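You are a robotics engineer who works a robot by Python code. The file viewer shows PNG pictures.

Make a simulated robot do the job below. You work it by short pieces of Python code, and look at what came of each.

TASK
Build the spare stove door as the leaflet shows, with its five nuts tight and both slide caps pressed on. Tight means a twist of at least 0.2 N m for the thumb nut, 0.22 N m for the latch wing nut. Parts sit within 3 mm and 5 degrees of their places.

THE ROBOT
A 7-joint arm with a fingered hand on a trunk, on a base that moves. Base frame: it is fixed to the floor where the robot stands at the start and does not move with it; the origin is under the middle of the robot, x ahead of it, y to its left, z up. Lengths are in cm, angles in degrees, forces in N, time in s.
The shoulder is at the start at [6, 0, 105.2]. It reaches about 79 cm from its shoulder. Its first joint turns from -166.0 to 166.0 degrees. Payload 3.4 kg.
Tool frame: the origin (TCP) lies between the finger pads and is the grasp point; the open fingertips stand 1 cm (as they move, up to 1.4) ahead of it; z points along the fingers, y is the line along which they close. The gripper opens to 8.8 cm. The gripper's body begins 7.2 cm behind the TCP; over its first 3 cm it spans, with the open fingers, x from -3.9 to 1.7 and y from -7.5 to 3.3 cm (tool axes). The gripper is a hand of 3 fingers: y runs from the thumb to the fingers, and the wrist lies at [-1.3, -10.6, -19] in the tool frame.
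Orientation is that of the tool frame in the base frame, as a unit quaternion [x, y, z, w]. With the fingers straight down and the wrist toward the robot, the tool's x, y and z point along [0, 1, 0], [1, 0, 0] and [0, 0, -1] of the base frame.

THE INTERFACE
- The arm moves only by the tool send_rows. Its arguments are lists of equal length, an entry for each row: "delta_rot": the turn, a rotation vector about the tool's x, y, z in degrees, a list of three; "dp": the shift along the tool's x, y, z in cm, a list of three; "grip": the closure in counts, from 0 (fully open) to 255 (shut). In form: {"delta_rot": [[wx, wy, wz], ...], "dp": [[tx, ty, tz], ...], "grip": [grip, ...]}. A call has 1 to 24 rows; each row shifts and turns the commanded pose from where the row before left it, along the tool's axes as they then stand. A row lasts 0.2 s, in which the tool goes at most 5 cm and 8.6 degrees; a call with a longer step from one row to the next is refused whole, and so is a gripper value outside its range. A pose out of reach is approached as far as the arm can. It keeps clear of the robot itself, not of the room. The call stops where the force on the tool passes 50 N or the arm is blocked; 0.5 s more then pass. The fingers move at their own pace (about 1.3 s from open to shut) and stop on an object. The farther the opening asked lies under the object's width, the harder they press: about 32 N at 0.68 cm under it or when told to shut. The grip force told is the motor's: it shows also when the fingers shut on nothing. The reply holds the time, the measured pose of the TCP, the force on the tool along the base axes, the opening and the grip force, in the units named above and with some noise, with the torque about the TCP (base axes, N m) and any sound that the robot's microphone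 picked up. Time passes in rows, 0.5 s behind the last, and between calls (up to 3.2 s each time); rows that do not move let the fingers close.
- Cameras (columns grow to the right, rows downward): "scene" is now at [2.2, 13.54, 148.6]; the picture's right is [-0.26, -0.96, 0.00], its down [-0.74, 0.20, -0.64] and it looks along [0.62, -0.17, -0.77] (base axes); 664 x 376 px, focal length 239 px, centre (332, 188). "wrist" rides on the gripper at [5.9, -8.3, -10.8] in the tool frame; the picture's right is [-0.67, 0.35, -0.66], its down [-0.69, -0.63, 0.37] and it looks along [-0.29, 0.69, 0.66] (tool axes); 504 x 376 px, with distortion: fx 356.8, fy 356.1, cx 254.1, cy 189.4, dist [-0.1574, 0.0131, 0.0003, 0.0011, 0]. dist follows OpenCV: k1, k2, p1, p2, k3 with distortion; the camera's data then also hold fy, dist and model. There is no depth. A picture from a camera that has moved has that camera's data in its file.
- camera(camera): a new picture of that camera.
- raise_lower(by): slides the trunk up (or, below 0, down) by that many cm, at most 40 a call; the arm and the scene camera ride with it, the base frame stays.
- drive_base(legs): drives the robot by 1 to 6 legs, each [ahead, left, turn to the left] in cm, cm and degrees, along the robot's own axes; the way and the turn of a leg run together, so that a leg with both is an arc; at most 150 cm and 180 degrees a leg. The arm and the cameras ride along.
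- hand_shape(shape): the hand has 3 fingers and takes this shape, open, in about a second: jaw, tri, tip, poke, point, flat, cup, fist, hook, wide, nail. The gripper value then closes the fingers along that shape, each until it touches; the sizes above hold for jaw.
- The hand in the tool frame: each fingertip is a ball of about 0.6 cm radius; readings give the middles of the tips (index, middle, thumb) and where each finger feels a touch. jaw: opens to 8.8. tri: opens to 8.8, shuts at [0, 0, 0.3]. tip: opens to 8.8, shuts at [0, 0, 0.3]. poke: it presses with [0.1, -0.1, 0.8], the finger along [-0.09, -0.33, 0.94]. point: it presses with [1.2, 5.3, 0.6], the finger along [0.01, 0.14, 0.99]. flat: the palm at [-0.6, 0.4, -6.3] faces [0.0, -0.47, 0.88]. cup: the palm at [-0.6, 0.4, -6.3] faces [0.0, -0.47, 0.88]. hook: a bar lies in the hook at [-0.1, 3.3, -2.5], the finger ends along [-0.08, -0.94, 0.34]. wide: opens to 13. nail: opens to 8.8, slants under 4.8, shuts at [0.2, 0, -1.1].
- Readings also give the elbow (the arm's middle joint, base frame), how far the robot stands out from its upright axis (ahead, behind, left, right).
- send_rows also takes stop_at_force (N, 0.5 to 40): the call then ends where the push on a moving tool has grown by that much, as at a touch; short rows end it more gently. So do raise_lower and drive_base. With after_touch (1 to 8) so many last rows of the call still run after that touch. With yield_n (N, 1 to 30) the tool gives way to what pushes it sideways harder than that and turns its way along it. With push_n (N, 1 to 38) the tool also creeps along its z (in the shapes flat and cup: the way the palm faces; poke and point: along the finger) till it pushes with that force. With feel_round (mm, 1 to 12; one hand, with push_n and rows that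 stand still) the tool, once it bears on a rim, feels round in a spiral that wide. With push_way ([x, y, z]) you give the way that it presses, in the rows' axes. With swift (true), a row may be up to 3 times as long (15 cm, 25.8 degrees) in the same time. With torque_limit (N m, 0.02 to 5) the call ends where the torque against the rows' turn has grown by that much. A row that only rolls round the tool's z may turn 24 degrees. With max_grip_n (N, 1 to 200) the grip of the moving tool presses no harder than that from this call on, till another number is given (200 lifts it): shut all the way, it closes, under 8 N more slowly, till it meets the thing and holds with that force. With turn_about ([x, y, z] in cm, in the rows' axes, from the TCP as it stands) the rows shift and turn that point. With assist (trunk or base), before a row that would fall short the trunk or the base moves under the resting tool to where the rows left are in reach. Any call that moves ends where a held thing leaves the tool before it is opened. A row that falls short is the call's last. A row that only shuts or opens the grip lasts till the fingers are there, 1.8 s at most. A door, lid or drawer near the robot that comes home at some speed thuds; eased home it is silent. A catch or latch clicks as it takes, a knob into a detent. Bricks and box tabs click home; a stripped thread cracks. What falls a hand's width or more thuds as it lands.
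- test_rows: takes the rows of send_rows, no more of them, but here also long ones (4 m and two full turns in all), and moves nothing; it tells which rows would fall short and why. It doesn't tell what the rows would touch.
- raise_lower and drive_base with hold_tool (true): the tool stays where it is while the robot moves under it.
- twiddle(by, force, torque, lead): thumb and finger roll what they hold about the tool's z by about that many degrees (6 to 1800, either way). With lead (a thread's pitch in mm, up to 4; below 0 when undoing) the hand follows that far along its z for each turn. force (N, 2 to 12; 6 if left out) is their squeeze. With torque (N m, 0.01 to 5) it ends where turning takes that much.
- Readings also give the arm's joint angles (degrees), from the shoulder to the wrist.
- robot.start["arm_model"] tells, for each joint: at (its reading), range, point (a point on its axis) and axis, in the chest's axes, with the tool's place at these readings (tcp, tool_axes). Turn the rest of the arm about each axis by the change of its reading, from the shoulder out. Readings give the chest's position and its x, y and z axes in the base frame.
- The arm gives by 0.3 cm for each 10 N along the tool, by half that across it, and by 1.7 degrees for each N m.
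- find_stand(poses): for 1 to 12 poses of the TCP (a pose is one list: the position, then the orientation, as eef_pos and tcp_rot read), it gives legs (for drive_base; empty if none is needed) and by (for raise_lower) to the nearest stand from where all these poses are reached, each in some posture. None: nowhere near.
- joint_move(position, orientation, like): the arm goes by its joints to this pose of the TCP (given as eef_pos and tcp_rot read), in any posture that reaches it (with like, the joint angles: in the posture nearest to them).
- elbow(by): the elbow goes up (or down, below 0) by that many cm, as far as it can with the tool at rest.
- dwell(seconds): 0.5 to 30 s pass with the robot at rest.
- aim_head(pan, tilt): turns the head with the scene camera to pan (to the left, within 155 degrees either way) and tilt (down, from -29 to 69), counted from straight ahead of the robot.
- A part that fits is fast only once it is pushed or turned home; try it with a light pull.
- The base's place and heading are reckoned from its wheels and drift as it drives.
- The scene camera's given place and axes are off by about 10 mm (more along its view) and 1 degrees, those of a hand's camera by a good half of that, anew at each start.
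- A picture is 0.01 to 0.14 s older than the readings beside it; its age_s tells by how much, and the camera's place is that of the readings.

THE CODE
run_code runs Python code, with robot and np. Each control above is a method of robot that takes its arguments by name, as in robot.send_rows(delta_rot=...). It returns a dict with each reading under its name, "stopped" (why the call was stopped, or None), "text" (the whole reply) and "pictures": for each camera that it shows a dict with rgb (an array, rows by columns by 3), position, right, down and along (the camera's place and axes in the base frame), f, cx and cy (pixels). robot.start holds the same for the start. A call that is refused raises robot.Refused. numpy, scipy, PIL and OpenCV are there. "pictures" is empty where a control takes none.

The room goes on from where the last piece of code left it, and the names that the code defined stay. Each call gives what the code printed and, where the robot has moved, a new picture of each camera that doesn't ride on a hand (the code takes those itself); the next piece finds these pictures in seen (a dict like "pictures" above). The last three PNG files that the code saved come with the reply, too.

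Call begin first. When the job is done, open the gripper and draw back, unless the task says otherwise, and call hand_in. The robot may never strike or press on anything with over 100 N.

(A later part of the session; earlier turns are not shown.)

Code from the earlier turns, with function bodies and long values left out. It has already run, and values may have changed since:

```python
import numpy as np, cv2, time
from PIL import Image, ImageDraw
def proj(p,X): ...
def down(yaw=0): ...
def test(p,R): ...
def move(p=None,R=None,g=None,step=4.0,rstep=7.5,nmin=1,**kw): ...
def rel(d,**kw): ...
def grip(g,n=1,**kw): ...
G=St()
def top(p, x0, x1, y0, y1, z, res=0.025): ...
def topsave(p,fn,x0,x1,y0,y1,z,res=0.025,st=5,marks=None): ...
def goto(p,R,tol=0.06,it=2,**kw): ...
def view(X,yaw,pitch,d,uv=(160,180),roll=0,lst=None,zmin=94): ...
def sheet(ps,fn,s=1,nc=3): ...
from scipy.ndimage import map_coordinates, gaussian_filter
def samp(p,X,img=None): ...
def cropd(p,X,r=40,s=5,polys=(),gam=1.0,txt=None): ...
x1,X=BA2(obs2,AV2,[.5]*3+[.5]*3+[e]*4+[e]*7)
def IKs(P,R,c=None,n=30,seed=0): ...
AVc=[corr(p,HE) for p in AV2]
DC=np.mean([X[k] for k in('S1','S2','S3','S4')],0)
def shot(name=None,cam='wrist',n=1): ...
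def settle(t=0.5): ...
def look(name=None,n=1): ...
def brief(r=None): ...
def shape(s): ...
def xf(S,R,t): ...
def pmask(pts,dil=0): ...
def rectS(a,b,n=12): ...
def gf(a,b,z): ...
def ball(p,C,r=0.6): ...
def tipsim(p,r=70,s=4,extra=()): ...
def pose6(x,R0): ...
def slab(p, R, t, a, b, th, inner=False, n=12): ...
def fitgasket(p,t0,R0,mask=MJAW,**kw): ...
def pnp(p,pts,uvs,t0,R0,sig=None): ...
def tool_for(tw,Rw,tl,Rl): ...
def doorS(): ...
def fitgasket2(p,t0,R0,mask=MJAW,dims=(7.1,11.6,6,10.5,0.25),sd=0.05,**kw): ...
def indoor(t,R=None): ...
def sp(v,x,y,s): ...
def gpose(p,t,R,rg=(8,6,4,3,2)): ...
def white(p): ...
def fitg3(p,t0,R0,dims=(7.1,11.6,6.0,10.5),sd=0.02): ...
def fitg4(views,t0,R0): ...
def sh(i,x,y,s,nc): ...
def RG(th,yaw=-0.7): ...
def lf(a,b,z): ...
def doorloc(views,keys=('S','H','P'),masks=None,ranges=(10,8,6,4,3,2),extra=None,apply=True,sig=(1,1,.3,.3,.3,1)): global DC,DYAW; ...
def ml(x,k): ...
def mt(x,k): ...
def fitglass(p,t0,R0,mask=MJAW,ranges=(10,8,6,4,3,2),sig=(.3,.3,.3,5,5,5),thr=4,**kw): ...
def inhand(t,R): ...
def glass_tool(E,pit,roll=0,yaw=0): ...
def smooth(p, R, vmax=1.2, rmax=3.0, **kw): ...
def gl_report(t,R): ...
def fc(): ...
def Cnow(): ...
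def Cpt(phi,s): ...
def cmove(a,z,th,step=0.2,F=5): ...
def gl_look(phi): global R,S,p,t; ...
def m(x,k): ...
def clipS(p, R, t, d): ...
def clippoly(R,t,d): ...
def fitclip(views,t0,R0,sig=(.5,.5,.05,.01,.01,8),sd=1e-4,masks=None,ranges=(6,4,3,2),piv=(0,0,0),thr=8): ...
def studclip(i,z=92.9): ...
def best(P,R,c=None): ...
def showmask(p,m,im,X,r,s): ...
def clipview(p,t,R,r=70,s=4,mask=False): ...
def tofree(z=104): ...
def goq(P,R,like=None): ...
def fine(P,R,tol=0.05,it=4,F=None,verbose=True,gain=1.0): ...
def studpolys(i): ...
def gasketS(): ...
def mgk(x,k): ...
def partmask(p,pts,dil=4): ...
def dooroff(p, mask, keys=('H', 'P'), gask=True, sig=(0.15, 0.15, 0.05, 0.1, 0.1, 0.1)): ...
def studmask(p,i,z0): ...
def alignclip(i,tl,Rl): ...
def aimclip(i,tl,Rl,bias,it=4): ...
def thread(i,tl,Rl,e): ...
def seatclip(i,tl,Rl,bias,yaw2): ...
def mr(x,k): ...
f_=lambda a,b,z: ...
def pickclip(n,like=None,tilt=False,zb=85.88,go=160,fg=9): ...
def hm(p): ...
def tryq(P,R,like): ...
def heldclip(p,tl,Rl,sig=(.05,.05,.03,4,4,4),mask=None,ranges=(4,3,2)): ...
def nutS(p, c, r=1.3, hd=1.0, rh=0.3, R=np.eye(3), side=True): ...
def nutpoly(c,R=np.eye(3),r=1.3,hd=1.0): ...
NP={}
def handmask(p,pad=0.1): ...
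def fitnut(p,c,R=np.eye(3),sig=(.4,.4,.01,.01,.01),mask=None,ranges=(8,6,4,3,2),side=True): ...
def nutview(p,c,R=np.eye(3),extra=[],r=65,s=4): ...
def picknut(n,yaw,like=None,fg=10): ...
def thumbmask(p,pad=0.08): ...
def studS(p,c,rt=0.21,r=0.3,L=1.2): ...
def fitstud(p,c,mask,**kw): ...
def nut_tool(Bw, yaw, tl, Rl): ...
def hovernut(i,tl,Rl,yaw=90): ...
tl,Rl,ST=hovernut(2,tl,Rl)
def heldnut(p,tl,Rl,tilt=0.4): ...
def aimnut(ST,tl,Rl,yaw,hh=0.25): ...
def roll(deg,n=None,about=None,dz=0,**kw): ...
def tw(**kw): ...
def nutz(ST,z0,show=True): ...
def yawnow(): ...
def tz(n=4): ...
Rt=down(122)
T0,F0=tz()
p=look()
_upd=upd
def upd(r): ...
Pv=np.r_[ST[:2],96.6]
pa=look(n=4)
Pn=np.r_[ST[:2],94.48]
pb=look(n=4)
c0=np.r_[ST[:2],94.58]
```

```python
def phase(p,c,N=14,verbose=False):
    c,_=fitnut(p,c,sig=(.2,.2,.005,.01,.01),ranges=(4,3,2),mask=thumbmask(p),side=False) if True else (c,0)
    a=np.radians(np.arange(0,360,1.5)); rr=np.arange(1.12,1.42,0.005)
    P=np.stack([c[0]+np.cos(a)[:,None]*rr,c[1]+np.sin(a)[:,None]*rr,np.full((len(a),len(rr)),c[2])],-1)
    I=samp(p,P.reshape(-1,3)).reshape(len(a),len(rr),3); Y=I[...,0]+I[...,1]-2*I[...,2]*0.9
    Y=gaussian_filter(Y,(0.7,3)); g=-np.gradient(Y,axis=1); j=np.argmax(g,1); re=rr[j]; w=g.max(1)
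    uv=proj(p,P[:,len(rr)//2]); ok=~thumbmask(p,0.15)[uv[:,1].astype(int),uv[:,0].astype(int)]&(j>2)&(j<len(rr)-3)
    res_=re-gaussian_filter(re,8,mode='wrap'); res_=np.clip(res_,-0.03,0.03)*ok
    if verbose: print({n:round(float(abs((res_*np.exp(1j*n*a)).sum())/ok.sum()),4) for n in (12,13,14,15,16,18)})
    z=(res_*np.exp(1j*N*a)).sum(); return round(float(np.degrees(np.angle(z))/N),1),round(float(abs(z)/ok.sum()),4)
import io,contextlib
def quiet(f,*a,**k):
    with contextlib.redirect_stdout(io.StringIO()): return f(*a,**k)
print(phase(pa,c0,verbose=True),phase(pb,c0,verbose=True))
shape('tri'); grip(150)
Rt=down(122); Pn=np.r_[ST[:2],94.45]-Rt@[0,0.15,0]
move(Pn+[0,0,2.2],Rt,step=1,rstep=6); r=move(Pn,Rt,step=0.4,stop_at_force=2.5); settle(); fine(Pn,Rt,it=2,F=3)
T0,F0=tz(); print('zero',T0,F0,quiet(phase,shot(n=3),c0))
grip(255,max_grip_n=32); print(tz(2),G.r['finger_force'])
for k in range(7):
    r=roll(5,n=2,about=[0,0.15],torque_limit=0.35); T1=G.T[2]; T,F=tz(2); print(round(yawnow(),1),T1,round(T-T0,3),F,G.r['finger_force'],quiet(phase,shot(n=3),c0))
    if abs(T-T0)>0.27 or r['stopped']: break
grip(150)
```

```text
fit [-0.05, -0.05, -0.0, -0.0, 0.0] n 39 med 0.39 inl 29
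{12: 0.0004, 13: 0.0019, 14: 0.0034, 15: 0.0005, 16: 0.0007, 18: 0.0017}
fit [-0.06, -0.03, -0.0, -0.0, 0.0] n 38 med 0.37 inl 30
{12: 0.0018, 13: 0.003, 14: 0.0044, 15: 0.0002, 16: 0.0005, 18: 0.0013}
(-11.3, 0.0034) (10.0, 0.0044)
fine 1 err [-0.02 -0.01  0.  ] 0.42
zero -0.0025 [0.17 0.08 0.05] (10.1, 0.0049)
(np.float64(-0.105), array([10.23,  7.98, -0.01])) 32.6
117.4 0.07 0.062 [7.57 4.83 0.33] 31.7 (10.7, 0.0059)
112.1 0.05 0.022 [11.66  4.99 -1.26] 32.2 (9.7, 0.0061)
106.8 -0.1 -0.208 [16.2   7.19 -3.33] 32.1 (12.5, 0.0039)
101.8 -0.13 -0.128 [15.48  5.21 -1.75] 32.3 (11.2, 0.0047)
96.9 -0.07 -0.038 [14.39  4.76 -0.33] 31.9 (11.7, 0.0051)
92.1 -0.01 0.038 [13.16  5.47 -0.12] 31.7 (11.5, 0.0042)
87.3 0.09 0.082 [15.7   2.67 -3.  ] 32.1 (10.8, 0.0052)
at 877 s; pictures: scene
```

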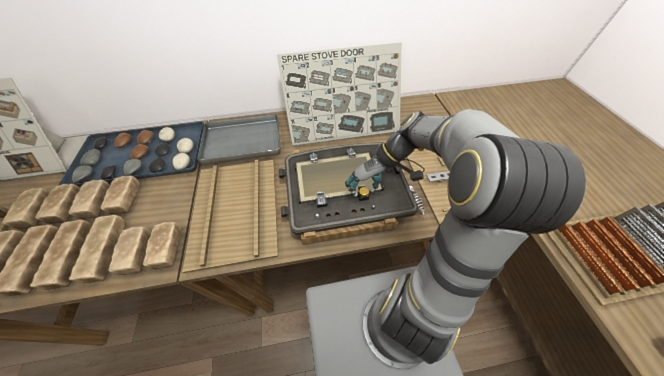

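```python
import inspect
grip(140)
rel([0,0,3],step=0.7); brief()
p=look(n=2); Image.fromarray(cropd(p,ST,120,3,[],0.8)).save('b.png')
tofree(104); print(G.p,G.q)
for yw in (-40,-20,0,-60):
    print(yw,test(NP['N2']+[0,0,14],down(yw))[:150])
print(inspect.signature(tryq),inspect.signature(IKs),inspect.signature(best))
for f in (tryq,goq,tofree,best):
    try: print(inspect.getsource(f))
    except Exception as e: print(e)
```

```text
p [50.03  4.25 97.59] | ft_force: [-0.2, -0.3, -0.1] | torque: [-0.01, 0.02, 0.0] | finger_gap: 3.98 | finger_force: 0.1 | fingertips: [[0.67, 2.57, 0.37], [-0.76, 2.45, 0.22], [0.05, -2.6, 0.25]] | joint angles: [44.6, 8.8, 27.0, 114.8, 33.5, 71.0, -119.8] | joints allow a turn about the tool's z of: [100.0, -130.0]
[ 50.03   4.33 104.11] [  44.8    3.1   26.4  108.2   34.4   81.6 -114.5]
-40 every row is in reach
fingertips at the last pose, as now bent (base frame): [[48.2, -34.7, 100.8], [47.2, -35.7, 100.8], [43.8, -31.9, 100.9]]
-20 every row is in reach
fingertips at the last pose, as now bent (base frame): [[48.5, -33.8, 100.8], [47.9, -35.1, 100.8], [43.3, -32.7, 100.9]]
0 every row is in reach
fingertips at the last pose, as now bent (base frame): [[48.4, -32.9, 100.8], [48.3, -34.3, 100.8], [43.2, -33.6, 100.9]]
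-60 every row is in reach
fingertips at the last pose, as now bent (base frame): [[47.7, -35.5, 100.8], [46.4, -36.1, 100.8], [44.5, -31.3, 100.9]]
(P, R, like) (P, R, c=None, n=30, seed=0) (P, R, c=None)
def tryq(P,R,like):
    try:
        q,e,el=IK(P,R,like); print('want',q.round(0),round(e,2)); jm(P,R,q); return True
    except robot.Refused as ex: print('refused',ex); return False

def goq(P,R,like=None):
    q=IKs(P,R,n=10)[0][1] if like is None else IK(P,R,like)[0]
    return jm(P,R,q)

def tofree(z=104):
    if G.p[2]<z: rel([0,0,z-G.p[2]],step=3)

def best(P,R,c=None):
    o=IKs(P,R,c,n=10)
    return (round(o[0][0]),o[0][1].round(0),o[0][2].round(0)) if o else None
at 880 s; pictures: scene, b.png
```

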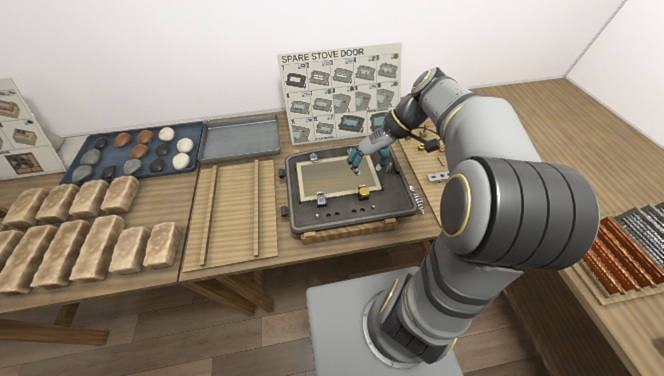

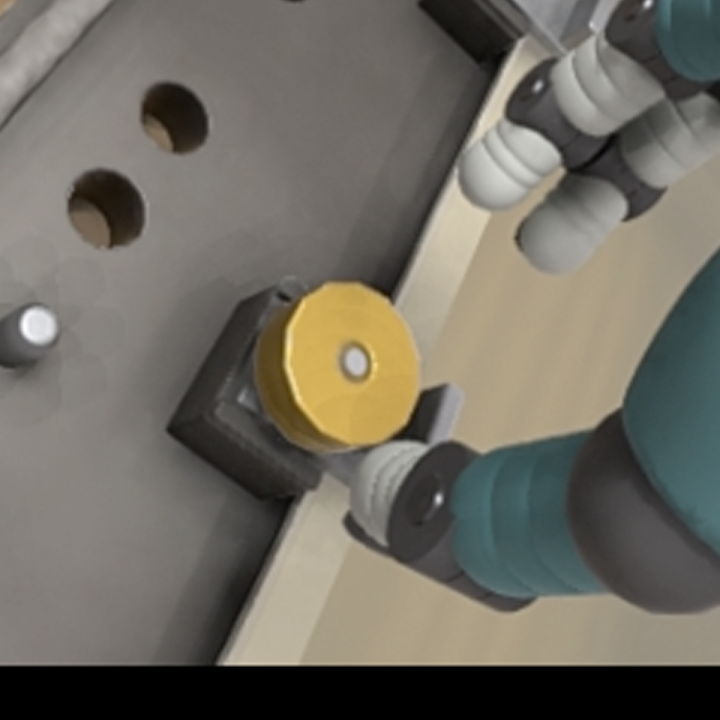

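```python
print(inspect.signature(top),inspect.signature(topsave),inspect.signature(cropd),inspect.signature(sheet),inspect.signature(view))
print({k:np.round(v,2) for k,v in X.items()})
for i in range(9): print(i,np.round(AVc[i]['position'],1),np.round(AVc[i]['along'],2))
sheet([AVc[i]['rgb'] for i in range(9)],'a.png',nc=3)
```

```text
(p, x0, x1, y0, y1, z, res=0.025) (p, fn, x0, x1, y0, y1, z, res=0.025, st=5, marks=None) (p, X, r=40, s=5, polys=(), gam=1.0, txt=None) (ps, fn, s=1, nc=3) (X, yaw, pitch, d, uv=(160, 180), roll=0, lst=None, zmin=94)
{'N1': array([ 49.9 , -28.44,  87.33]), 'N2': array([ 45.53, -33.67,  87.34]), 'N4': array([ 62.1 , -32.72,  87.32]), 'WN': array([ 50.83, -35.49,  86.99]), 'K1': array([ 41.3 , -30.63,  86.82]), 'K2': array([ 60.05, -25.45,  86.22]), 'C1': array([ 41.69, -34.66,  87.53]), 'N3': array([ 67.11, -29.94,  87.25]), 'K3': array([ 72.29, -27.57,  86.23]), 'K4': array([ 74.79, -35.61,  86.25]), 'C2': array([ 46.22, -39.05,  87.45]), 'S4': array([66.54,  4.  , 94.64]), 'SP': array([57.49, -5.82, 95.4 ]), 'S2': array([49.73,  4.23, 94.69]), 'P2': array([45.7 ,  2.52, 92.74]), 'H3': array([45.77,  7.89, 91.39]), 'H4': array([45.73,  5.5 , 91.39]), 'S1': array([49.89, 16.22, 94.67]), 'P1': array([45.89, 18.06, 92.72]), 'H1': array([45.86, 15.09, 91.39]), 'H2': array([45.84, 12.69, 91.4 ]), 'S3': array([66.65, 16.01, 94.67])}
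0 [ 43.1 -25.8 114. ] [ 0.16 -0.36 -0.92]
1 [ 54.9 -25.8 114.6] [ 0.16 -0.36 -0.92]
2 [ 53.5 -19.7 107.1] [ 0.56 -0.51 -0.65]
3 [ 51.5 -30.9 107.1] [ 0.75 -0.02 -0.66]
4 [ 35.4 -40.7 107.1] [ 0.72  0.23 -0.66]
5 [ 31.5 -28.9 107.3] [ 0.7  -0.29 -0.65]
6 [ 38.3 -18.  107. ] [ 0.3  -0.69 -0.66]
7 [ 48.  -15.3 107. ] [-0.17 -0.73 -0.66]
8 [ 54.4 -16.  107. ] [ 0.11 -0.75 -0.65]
at 880 s; pictures: a.png
```

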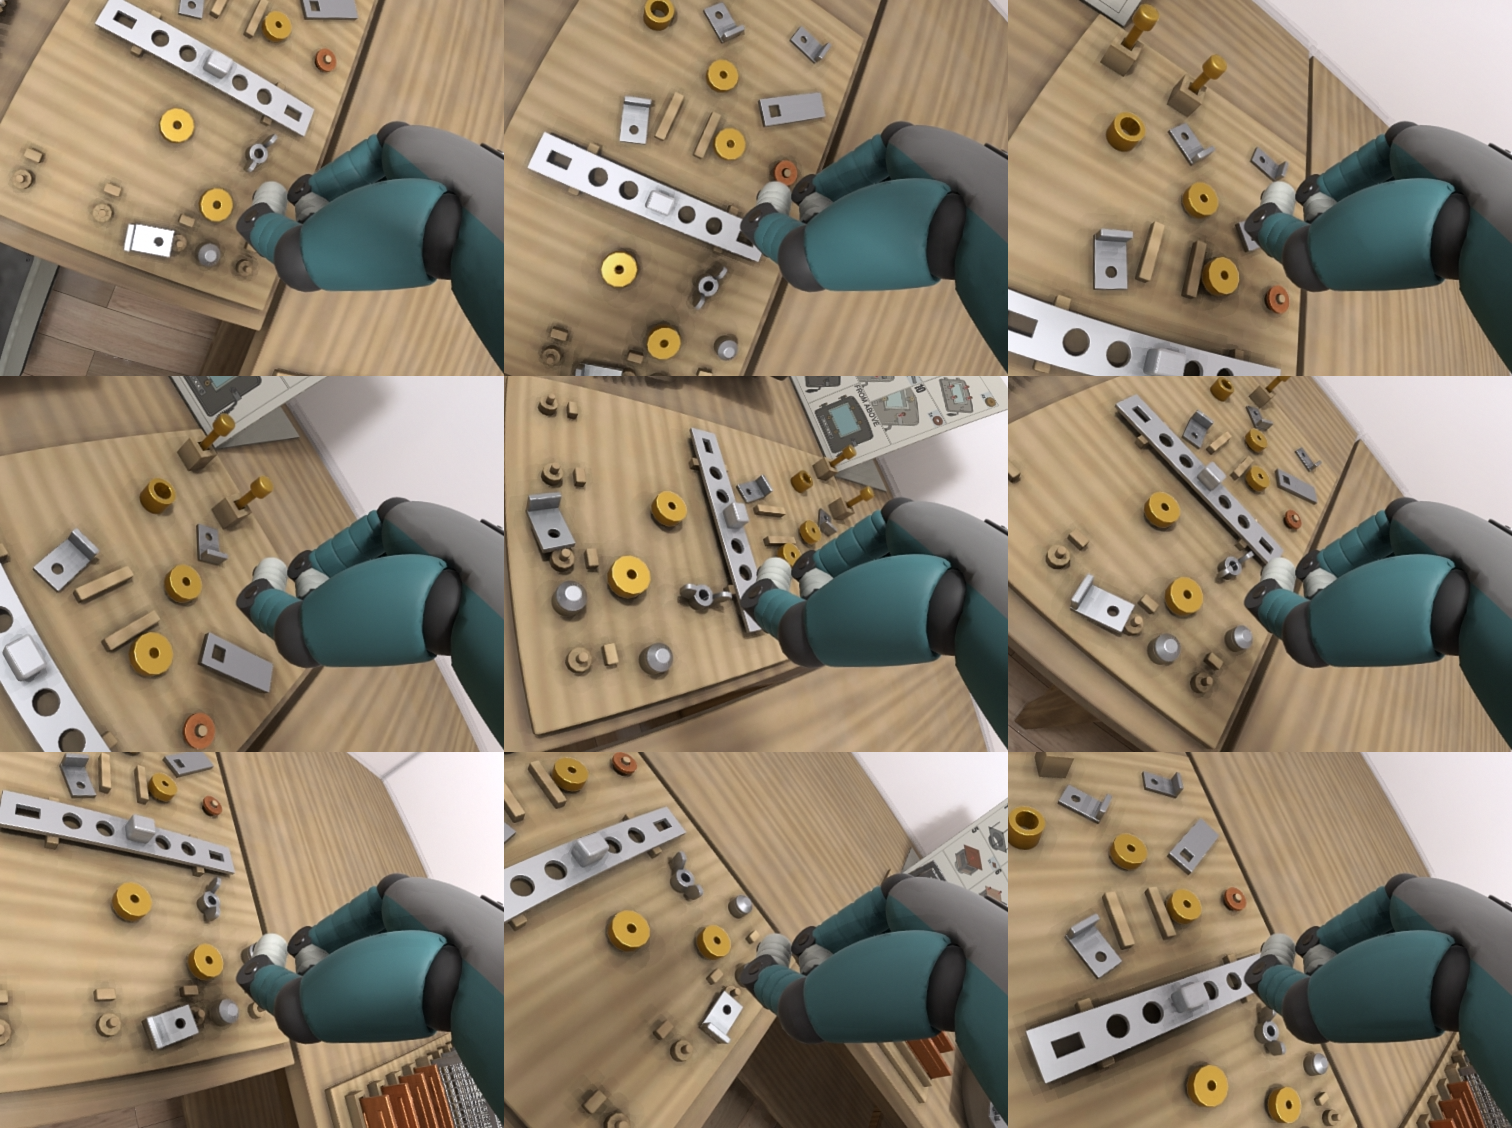

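```python
for yw in (-80,-70,100,90):
    print(yw,test(NP['N2']+[0,0,14],down(yw))[:60], best(NP['N2'],down(yw)))
topsave(AVc[0],'a.png',38,56,-42,-26,86.6,res=0.025,st=2)
```

```text
-80 every row is in reach
fingertips at the last pose, as now be (35, array([ 34.,  27., -17., 112., -48.,  15.,  77.]), array([ 30.,  -4., 127.]))
-70 every row is in reach
fingertips at the last pose, as now be (34, array([ 38.,  26., -15., 113., -41.,   8.,  59.]), array([ 29.,  -4., 127.]))
100 would fall short: row 1 (row 1: joint 6 at its end (1 is at  None
90 would fall short: row 1 (row 1: joint 6 at its end (1 is at  None
at 880 s; pictures: scene, a.png
```

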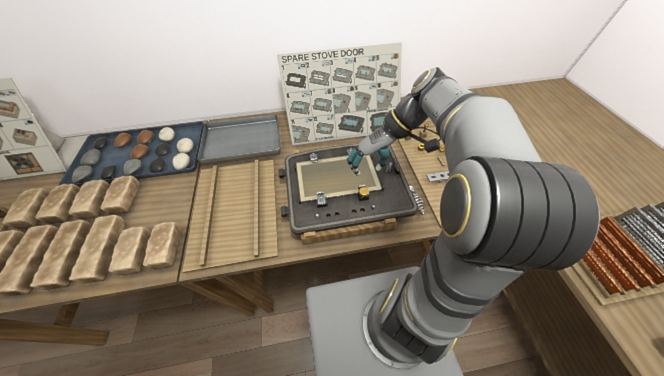

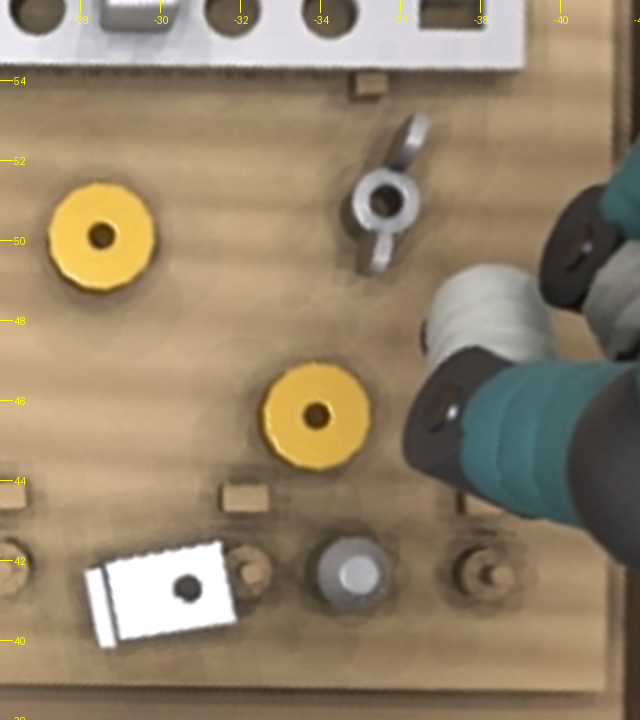

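```python
rel([0,0,3],step=3)
like=best(NP['N2'],down(-85))[1]; print(like)
try:
    tl,Rl=picknut('N2',-85,like=like)
except AssertionError as e: print('assert',e); print(G.p,G.q)
```

```text
[ 34.  28. -15. 110. -51.  20.  85.]
want [ 36.   5. -13. 108. -32.  41.  56.] 0.0
p [ 43.89 -31.62 103.16] | ft_force: [0.4, 0.5, 0.2] | torque: [0.02, -0.03, -0.03] | finger_gap: 3.99 | finger_force: 0.0 | fingertips: [[0.67, 2.57, 0.37], [-0.76, 2.45, 0.22], [0.05, -2.6, 0.25]] | joint angles: [36.9, 4.9, -11.3, 107.7, -32.1, 41.1, 56.8]
[ 32.1  24.7 -17.4 110.1 -44.5  22.1  77.1]
fit [-0.04, -0.09, 0.0, 0.0, -0.0] n 50 med 0.32 inl 47
fine 1 err [ 0.1  -0.11 -0.02] 0.26
fit [-0.02, -0.03, 0.0, 0.0, -0.0] n 49 med 0.35 inl 48
nut in tool [-0.02 -0.02 -0.17] None
p [ 45.86 -33.71  87.05] | ft_force: [0.3, 0.5, 0.3] | mean force: [-0.01, 0.14, 0.08] | torque: [0.0, 0.0, 0.02] | finger_gap: 2.09 | finger_force: 10.8 | fingertips: [[0.69, 1.48, 0.29], [-0.63, 1.52, 0.3], [-0.02, -1.59, 0.23]] | touch: [[0.7, 1.18, 0.3], [-0.47, 1.24, 0.27], [0.09, -1.27, 0.13]] | joint angles: [29.9, 29.0, -20.2, 110.2, -46.4, 18.4, 81.5] | joints allow a turn about the tool's z of: [120.0, -170.0]
fit [0.1, -0.02, 0.01, 0.44, -0.61] n 22 med 0.24 inl 22
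fit [-0.06, -0.03, -0.0, -0.68, 2.51] n 21 med 0.3 inl 21
in hand [-0.02  0.05 -0.19] [ 0.03 -0.   -1.  ]
at 897 s; pictures: scene, a.png
```

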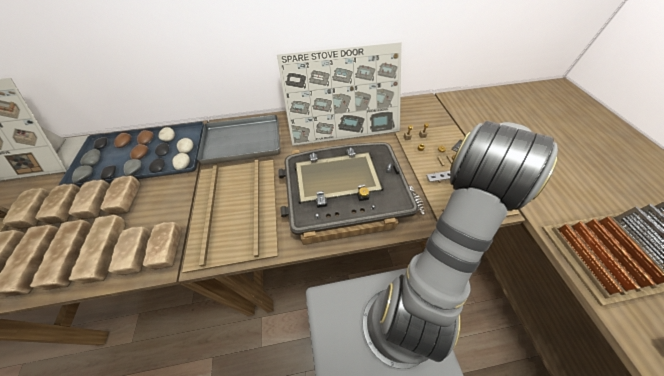

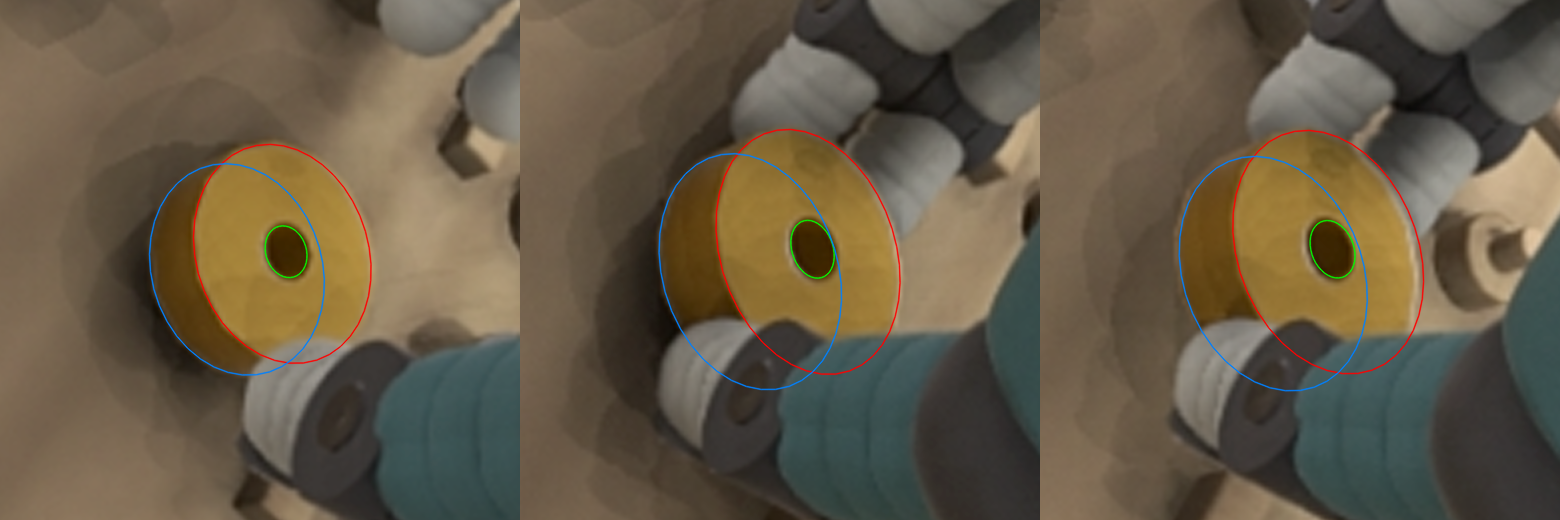

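```python
tofree(106)
st=studclip(1,94.67)[0]; print(st)
print(best(st,down(90)), best(st,down(120)), best(st,down(50)))
LQ=np.array([44.8,3.1,26.4,108.2,34.4,81.6,-114.5])
ok=tryq(np.array([50,4,106.]),down(60),LQ)
print(ok,G.p,G.q)
```

```text
[50.06 16.35 94.62]
(27, array([   4.,    9.,    5.,  120., -136.,  -59.,   65.]), array([ 25.,   5., 130.])) (39, array([  -7.,   19.,   -4.,  107.,   35.,   76., -132.]), array([ 29.,   6., 129.])) (11, array([  18.,   -6.,   22.,  136., -124.,  -34.,   91.]), array([ 19.,   6., 131.]))
want [ 48.  -9.  24. 117.  43.  73. -97.] 0.0
p [ 50.01   3.97 105.9 ] | ft_force: [0.8, 0.5, -1.1] | torque: [0.01, -0.03, -0.01] | finger_gap: 1.95 | finger_force: 9.6 | fingertips: [[0.69, 1.48, 0.29], [-0.76, 1.38, 0.31], [0.01, -1.61, 0.16]] | touch: [[0.58, 1.09, 0.28], [-0.53, 1.13, 0.29], [0.12, -1.21, 0.2]] | joint angles: [40.6, -8.8, 17.7, 116.7, 41.8, 71.7, -96.7]
True [ 50.01   3.97 105.9 ] [ 40.6  -8.8  17.7 116.7  41.8  71.7 -96.7]
at 902 s; pictures: scene
```

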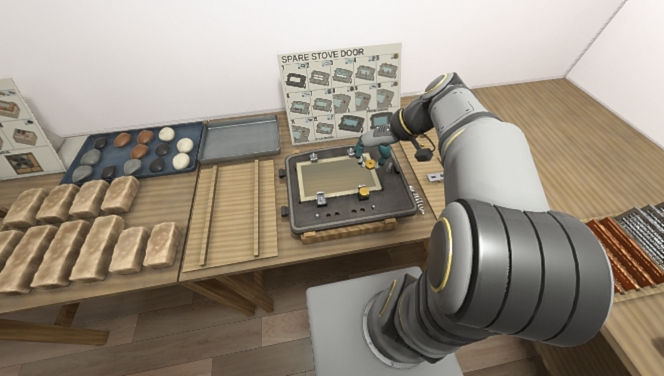

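```python
move([50,16,104],down(75),step=3); print(G.q)
tl,Rl,ST=hovernut(1,tl,Rl,yaw=100); print(ST)
```

```text
[ 29.1  -6.4  28.  117.6  43.7  65.3 -93.8]
[ 27.7  -1.2  28.6 125.6  46.8  52.7 -97.1]
fit [-0.22, 0.02, -0.0, -0.1, 0.0] n 38 med 0.46 inl 32
in hand [ 0.19 -0.01 -0.18] [ 0.  0. -1.]
fit [0.05, -0.01, 0.0] n 16 med 0.16 inl 15
[  33.1   11.3   37.4  113.1   32.9   66.  -111.4]
fit [0.07, 0.01, -0.0, -0.04, -0.08] n 40 med 0.33 inl 35
in hand [ 0.12 -0.01 -0.18] [ 0.  0. -1.]
fit [-0.02, 0.02, 0.0] n 23 med 0.22 inl 21
stud offsets [array([ 0.05, -0.01,  0.  ]), array([-0.02,  0.02,  0.  ])]
[50.07 16.36 94.62]
at 908 s; pictures: scene, a.png
```

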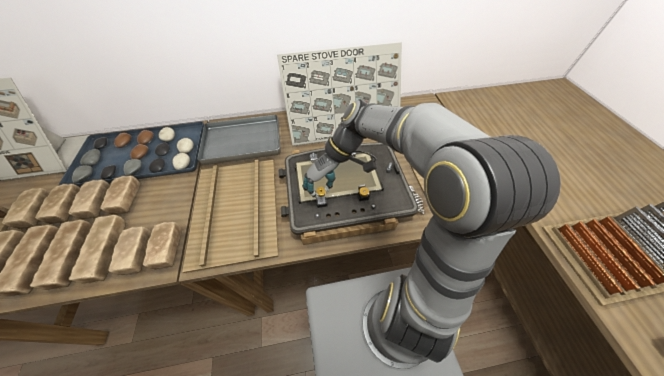

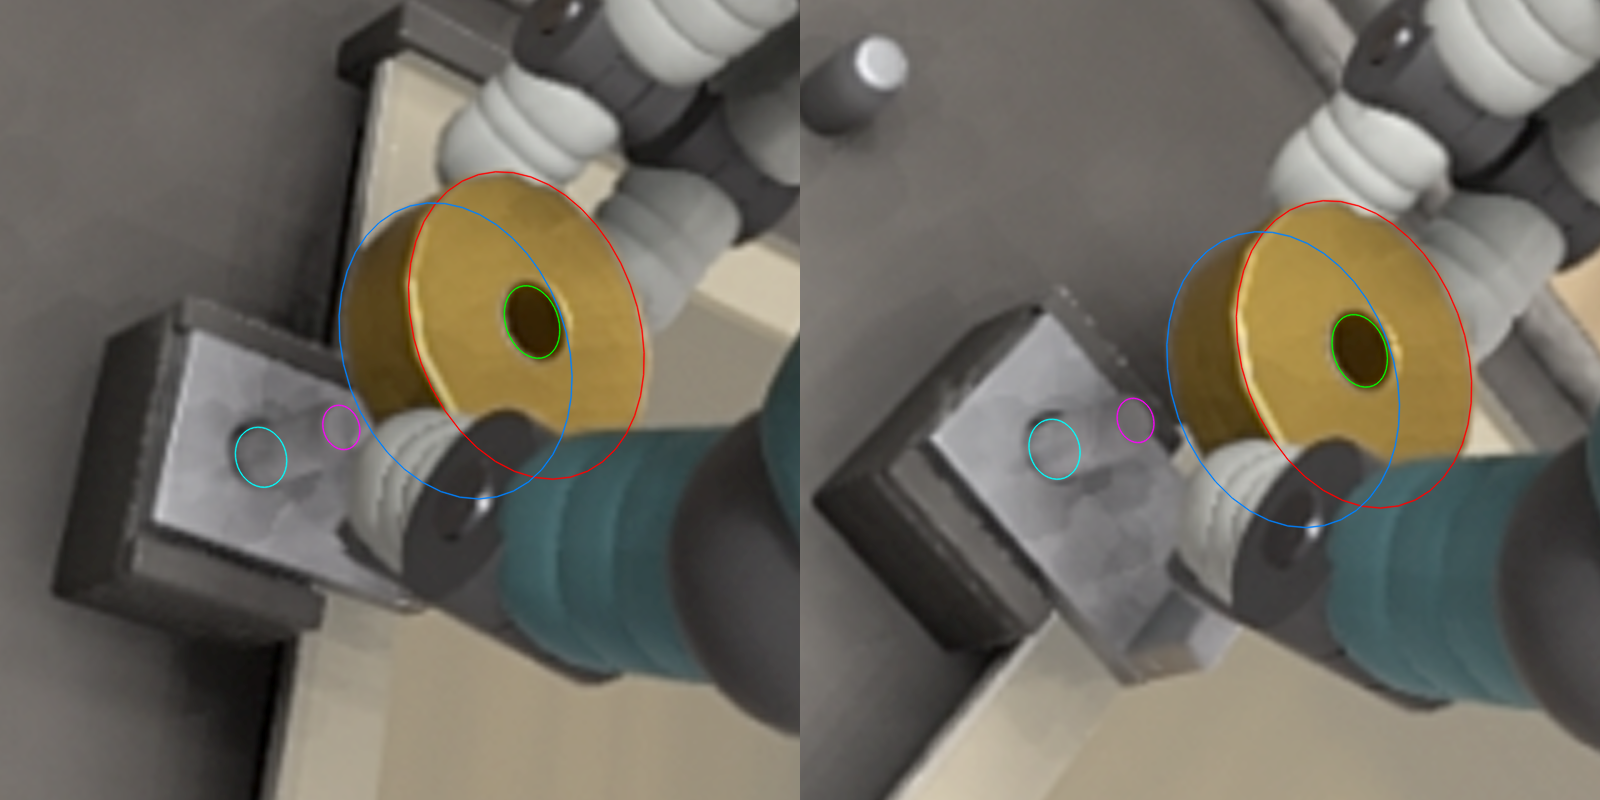

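```python
tl,Rl,e=aimnut(ST,tl,Rl,100)
z0=G.p[2]
r=rel([0,0,-1.5],step=0.15,stop_at_force=3); print(r['stopped'],z0-G.p[2]); settle(); brief()
p=look(); c,R,tl,Rl=heldnut(p,tl,Rl); print(c,c-ST); Image.fromarray(nutview(p,c,R,r=80,s=5)).save('a.png')
```

```text
fit [-0.01, 0.0, -0.0, -2.19, -0.01] n 39 med 0.32 inl 35
in hand [ 0.12  0.01 -0.17] [-0.01  0.04 -1.  ]
err [ 0.05 -0.05  0.15]
fit [0.05, -0.01, -0.0, -0.09, 0.06] n 39 med 0.25 inl 31
in hand [ 0.08 -0.01 -0.17] [-0.  0. -1.]
err [0.02 0.08 0.3 ]
fit [-0.01, 0.0, -0.0, -0.08, 0.06] n 39 med 0.25 inl 33
in hand [ 0.08 -0.01 -0.17] [-0.  0. -1.]
err [-0.02 -0.07  0.27]
fit [0.02, 0.01, -0.0, -0.16, 0.09] n 38 med 0.25 inl 31
in hand [ 0.06  0.   -0.17] [-0.  0. -1.]
err [-0.01  0.06  0.22]
STOPPED: stopped in row 10: the force on the tool changed by as much as was asked; the commanded pose now lies on the row's line, as far along as the tool got
stopped in row 10: the force on the tool changed by as much as was asked; the commanded pose now lies on the row's line, as far along as the tool got 1.137685601147723
p [50.18 16.44 94.88] | ft_force: [-0.3, -2.4, -1.0] | mean force: [0.44, -2.12, -0.3] | torque: [-0.03, 0.01, -0.03] | finger_gap: 1.86 | finger_force: 9.8 | fingertips: [[0.71, 1.34, 0.35], [-0.77, 1.26, 0.3], [0.08, -1.69, 0.31]] | touch: [[0.67, 0.96, 0.33], [-0.53, 0.97, 0.24], [0.04, -1.36, 0.32]] | joint angles: [32.4, 14.6, 37.0, 115.4, 32.6, 61.0, -113.8]
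fit [-0.08, -0.13, -0.0, -0.07, 0.01] n 39 med 0.25 inl 38
in hand [ 0.16 -0.11 -0.16] [-0.  0. -1.]
[50.04 16.3  95.04] [-0.03 -0.05  0.42]
at 918 s; pictures: scene, a.png
```

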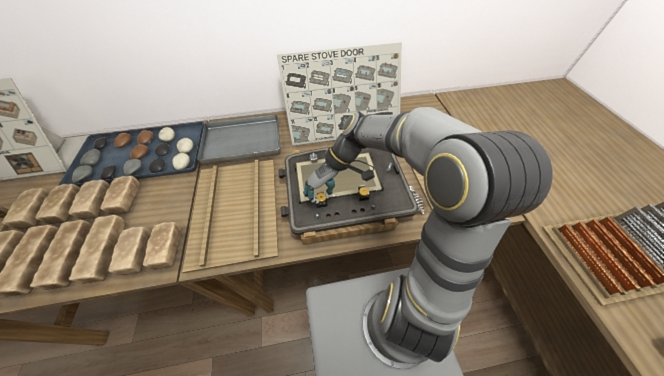

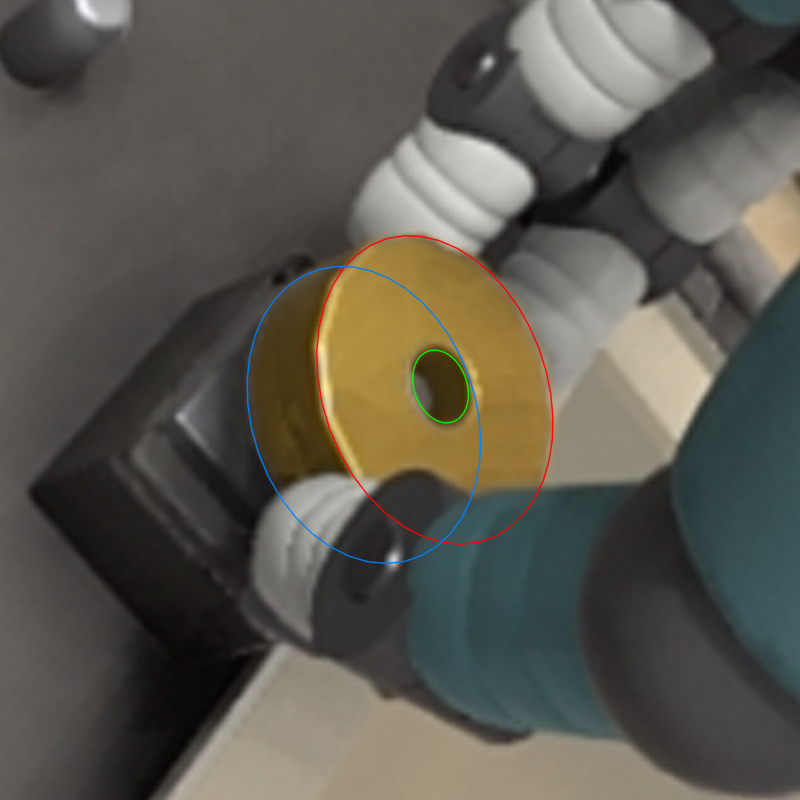

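```python
rel([0,-0.08,0]); 
r=roll(20,about=tl,push_n=3); brief()
def regrip_tip(ST,z=94.8,yaw=92):
    grip(145); rel([0,0,2.5],step=0.6)
    c=nutz(ST,z+0.2,show=False)
    shape('tip'); grip(145)
    Rt=down(yaw); off=np.array([0.0,0.0,0])
    P=np.r_[c[:2],z]-Rt@TIPOFF
    goto(P+[0,0,2],Rt,it=1); r=move(P,Rt,step=0.4,stop_at_force=2.5); settle(); fine(P,Rt,it=2,tol=0.08); brief()
    return c
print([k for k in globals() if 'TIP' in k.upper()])
grip(145); rel([0,0,2.5],step=0.6)
c=nutz(ST,95.0)
shape('tip'); grip(145); brief()
for g in (145,175,200): print(g,tipsim('tip',g) if False else '')
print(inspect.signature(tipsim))
```

```text
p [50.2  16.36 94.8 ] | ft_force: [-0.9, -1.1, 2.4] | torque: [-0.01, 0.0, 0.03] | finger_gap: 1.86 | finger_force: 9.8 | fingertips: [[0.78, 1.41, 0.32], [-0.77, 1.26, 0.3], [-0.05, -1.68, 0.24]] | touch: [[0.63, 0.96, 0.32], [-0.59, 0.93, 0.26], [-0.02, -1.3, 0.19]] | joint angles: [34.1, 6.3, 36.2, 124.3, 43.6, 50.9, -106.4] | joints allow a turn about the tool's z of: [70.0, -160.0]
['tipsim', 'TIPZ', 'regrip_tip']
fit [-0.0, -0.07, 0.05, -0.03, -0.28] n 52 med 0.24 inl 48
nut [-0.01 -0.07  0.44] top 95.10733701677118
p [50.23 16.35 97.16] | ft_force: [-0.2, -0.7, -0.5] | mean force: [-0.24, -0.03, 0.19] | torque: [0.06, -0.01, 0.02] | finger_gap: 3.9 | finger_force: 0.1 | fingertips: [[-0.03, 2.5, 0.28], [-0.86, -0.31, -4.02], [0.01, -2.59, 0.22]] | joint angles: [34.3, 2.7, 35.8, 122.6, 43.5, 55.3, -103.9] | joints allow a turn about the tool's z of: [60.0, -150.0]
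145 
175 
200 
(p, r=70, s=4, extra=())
at 926 s; pictures: scene, a.png
```

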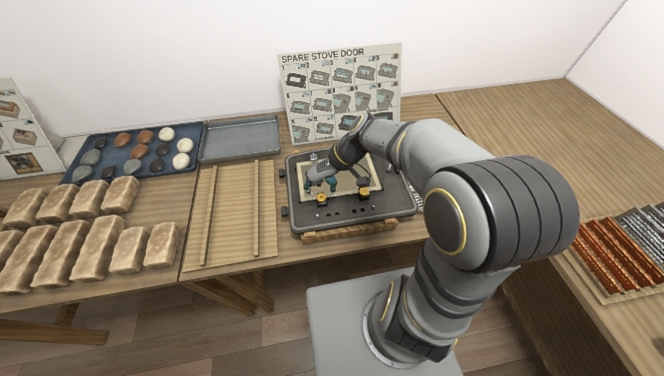

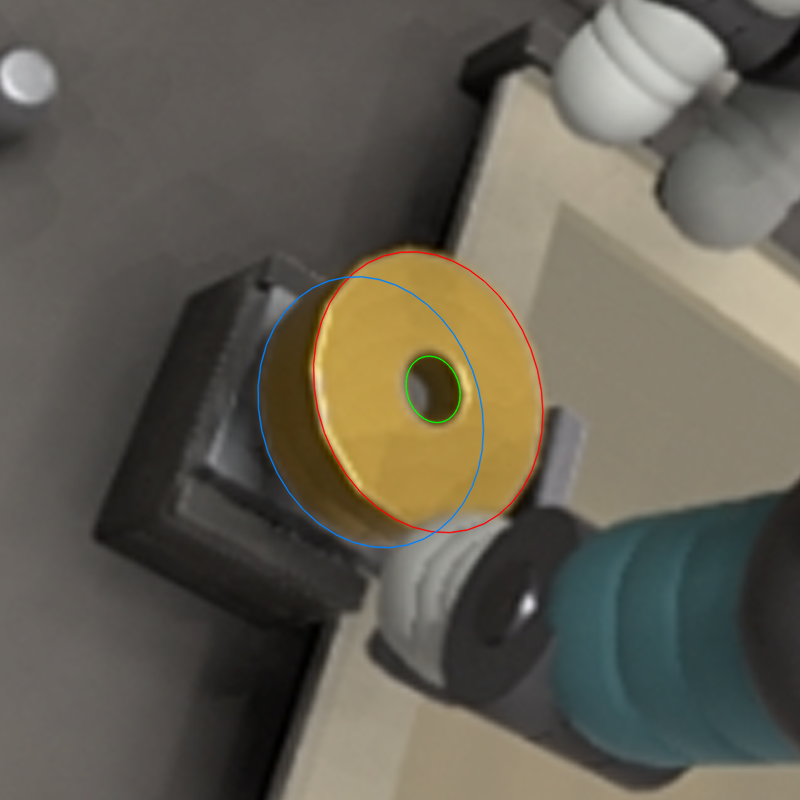

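```python
def tip_at(ST,z,yaw):
    Rt=down(yaw); P=np.r_[ST[:2],z]-Rt@np.array([0,-0.04,0])
    if G.p[2]>z+1.5: goto(P+[0,0,1.8],Rt,it=1)
    r=move(P,Rt,step=0.4,rstep=4,stop_at_force=2.5); settle(); fine(P,Rt,it=2,tol=0.08)
ST=ST+[-0.02,-0.05,0]
tip_at(ST,94.8,112); brief()
r=tw(by=1500,force=6,torque=0.1,lead=1.0); print(yawnow()); c=nutz(ST,94.65)
```

```text
fine 1 err [-0.06 -0.05 -0.05] 0.04
p [49.98 16.29 94.75] | ft_force: [-0.1, 0.0, 0.7] | mean force: [-0.05, 0.05, 0.38] | torque: [-0.02, -0.02, -0.01] | finger_gap: 3.89 | finger_force: 0.0 | fingertips: [[-0.03, 2.5, 0.28], [-0.86, -0.31, -4.02], [0.01, -2.59, 0.22]] | joint angles: [29.8, 19.1, 36.6, 110.3, 26.4, 67.4, -118.8]
[50.01 16.34 94.38] 1012.0 [0.01, 0.05, 0.02] 2.78 fingers rolled: 1195.0 | strokes: 32 | stopped: the twist at the wrist rose to the torque asked for
117.14880631617628
fit [-0.0, -0.0, -0.04, 0.3, -0.03] n 43 med 0.35 inl 36
nut [-0. -0. -0.] top 94.66614933757339
at 1013 s; pictures: scene, a.png
```

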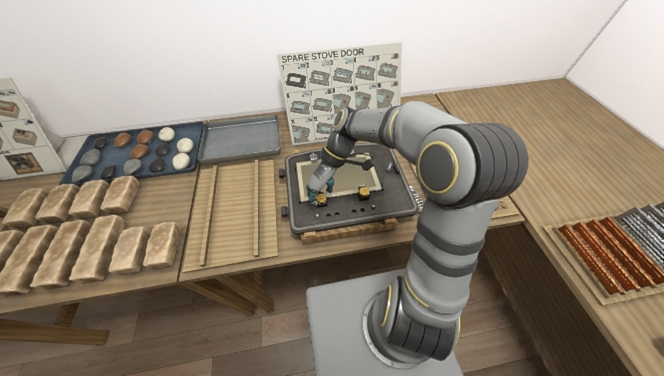

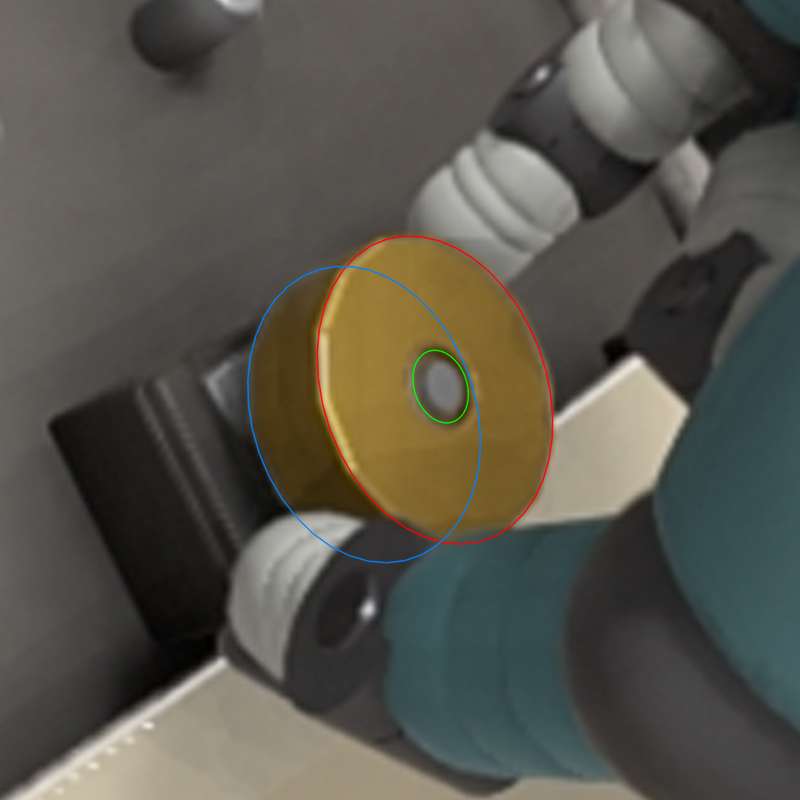

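```python
p=look(n=2); print('phase',phase(p,c,verbose=True)); a=nutview(p,c,r=80,s=4)
r=tw(by=180,force=12,torque=0.26,lead=1.0); print(yawnow()); 
p=look(n=2); print('phase',phase(p,c,verbose=True)); sheet([a,nutview(p,c,r=80,s=4)],'a.png',nc=2); print(r['text'])
```

```text
fit [-0.0, -0.01, 0.0, 0.0, -0.0] n 35 med 0.37 inl 29
{12: 0.0018, 13: 0.0028, 14: 0.004, 15: 0.0023, 16: 0.0009, 18: 0.0007}
phase (-6.2, 0.004)
[49.11 17.53 94.28] 1040.2 [-0.03, 0.01, -0.03] 0.0 fingers rolled: 143.0 | strokes: 4 | stopped: the grip shut on nothing
66.64716307496931
fit [0.04, 0.07, 0.0, -0.0, -0.0] n 18 med 0.23 inl 17
{12: 0.0007, 13: 0.0029, 14: 0.0055, 15: 0.0047, 16: 0.0017, 18: 0.0028}
phase (2.1, 0.0055)
clock: 1040.2
eef_pos: [49.0, 17.57, 94.37]
tcp_rot: [0.203, 0.979, -0.001, -0.001]
ft_force: [-2.3, 0.1, 0.3]
mean force: [-2.99, 0.89, 0.21]
torque: [-0.03, 0.01, -0.03]
finger_gap: 0.0
finger_force: 9.2
shape: tip
fingertips: [[0.33, 0.04, 0.28], [-0.75, -0.3, -4.38], [0.29, -0.5, 0.16]]
joint angles: [26.5, -1.1, 30.7, 132.4, 52.6, 42.7, -100.5]
elbow: [20.62, 5.44, 131.18]
trunk travel left (down, up): [-52.6, 6.4]
robot x, y, heading: [11.68, 5.13, -0.2]
stands out: [41.0, 26.8, 25.9, 25.8]
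chest position: [11.56, 5.11, 105.18]
chest axes: [[1.0, 0.0017, 0.0008], [-0.0017, 1.0, -0.0006], [-0.0008, 0.0006, 1.0]]
head pan, tilt: [-10.0, 54.9]
fingers rolled: 143.0
strokes: 4
stopped: the grip shut on nothing
at 1041 s; pictures: scene, a.png
```

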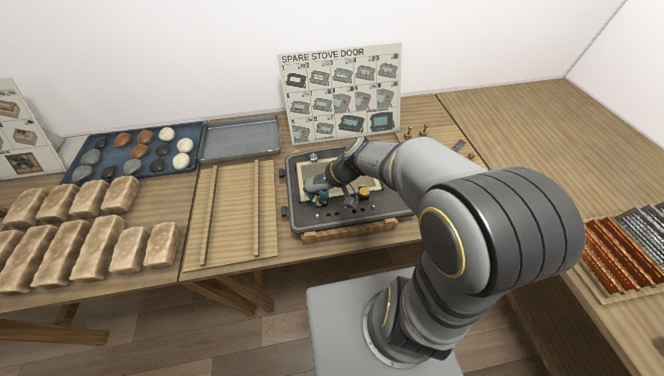

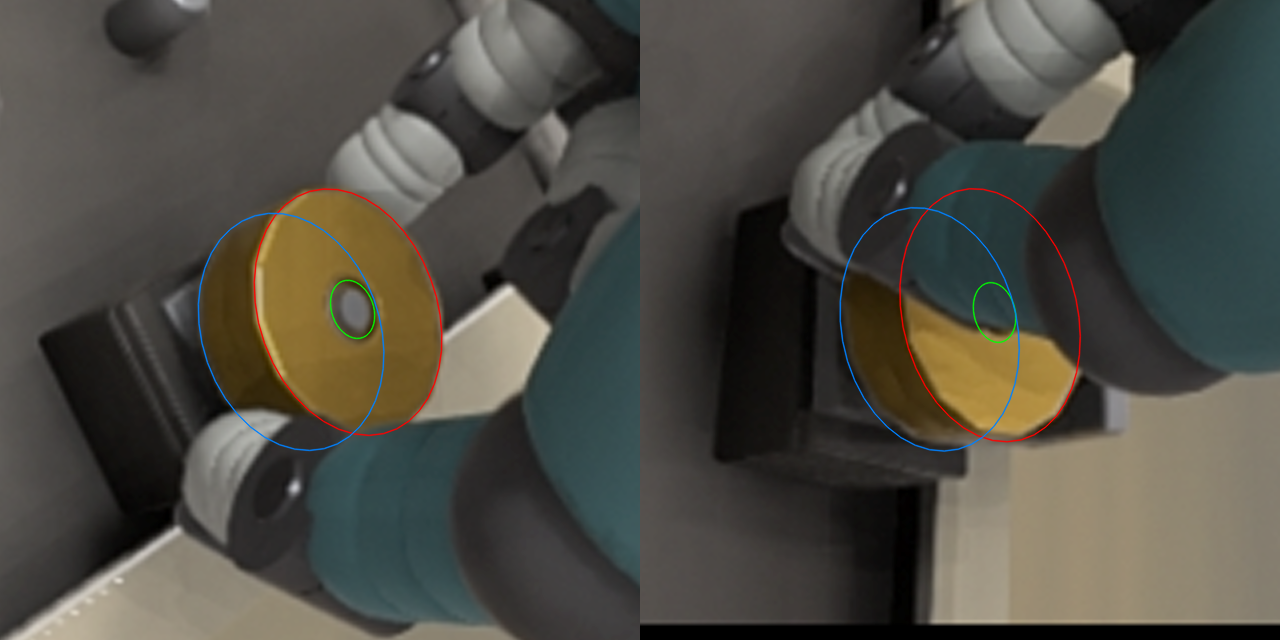

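```python
G.g=255
rel([-0.2,0.25,0]); rel([0,0,3],step=0.6); grip(150); shape('tri'); grip(150)
goto(np.r_[ST[:2],97.3],down(100),it=1)
p=look(n=2); print('phase',phase(p,c,verbose=True)); c=nutz(ST,94.62); print(G.q)
```

```text
fit [-0.03, 0.01, -0.0, 0.0, 0.0] n 38 med 0.3 inl 34
{12: 0.0017, 13: 0.002, 14: 0.0056, 15: 0.0009, 16: 0.002, 18: 0.0008}
phase (3.2, 0.0056)
fit [-0.02, 0.0, -0.01, 0.04, 0.05] n 50 med 0.3 inl 44
nut [-0.02  0.   -0.  ] top 94.66901041063535
[  26.    10.5   29.2  113.8   35.2   66.8 -113.9]
at 1051 s; pictures: scene, a.png
```

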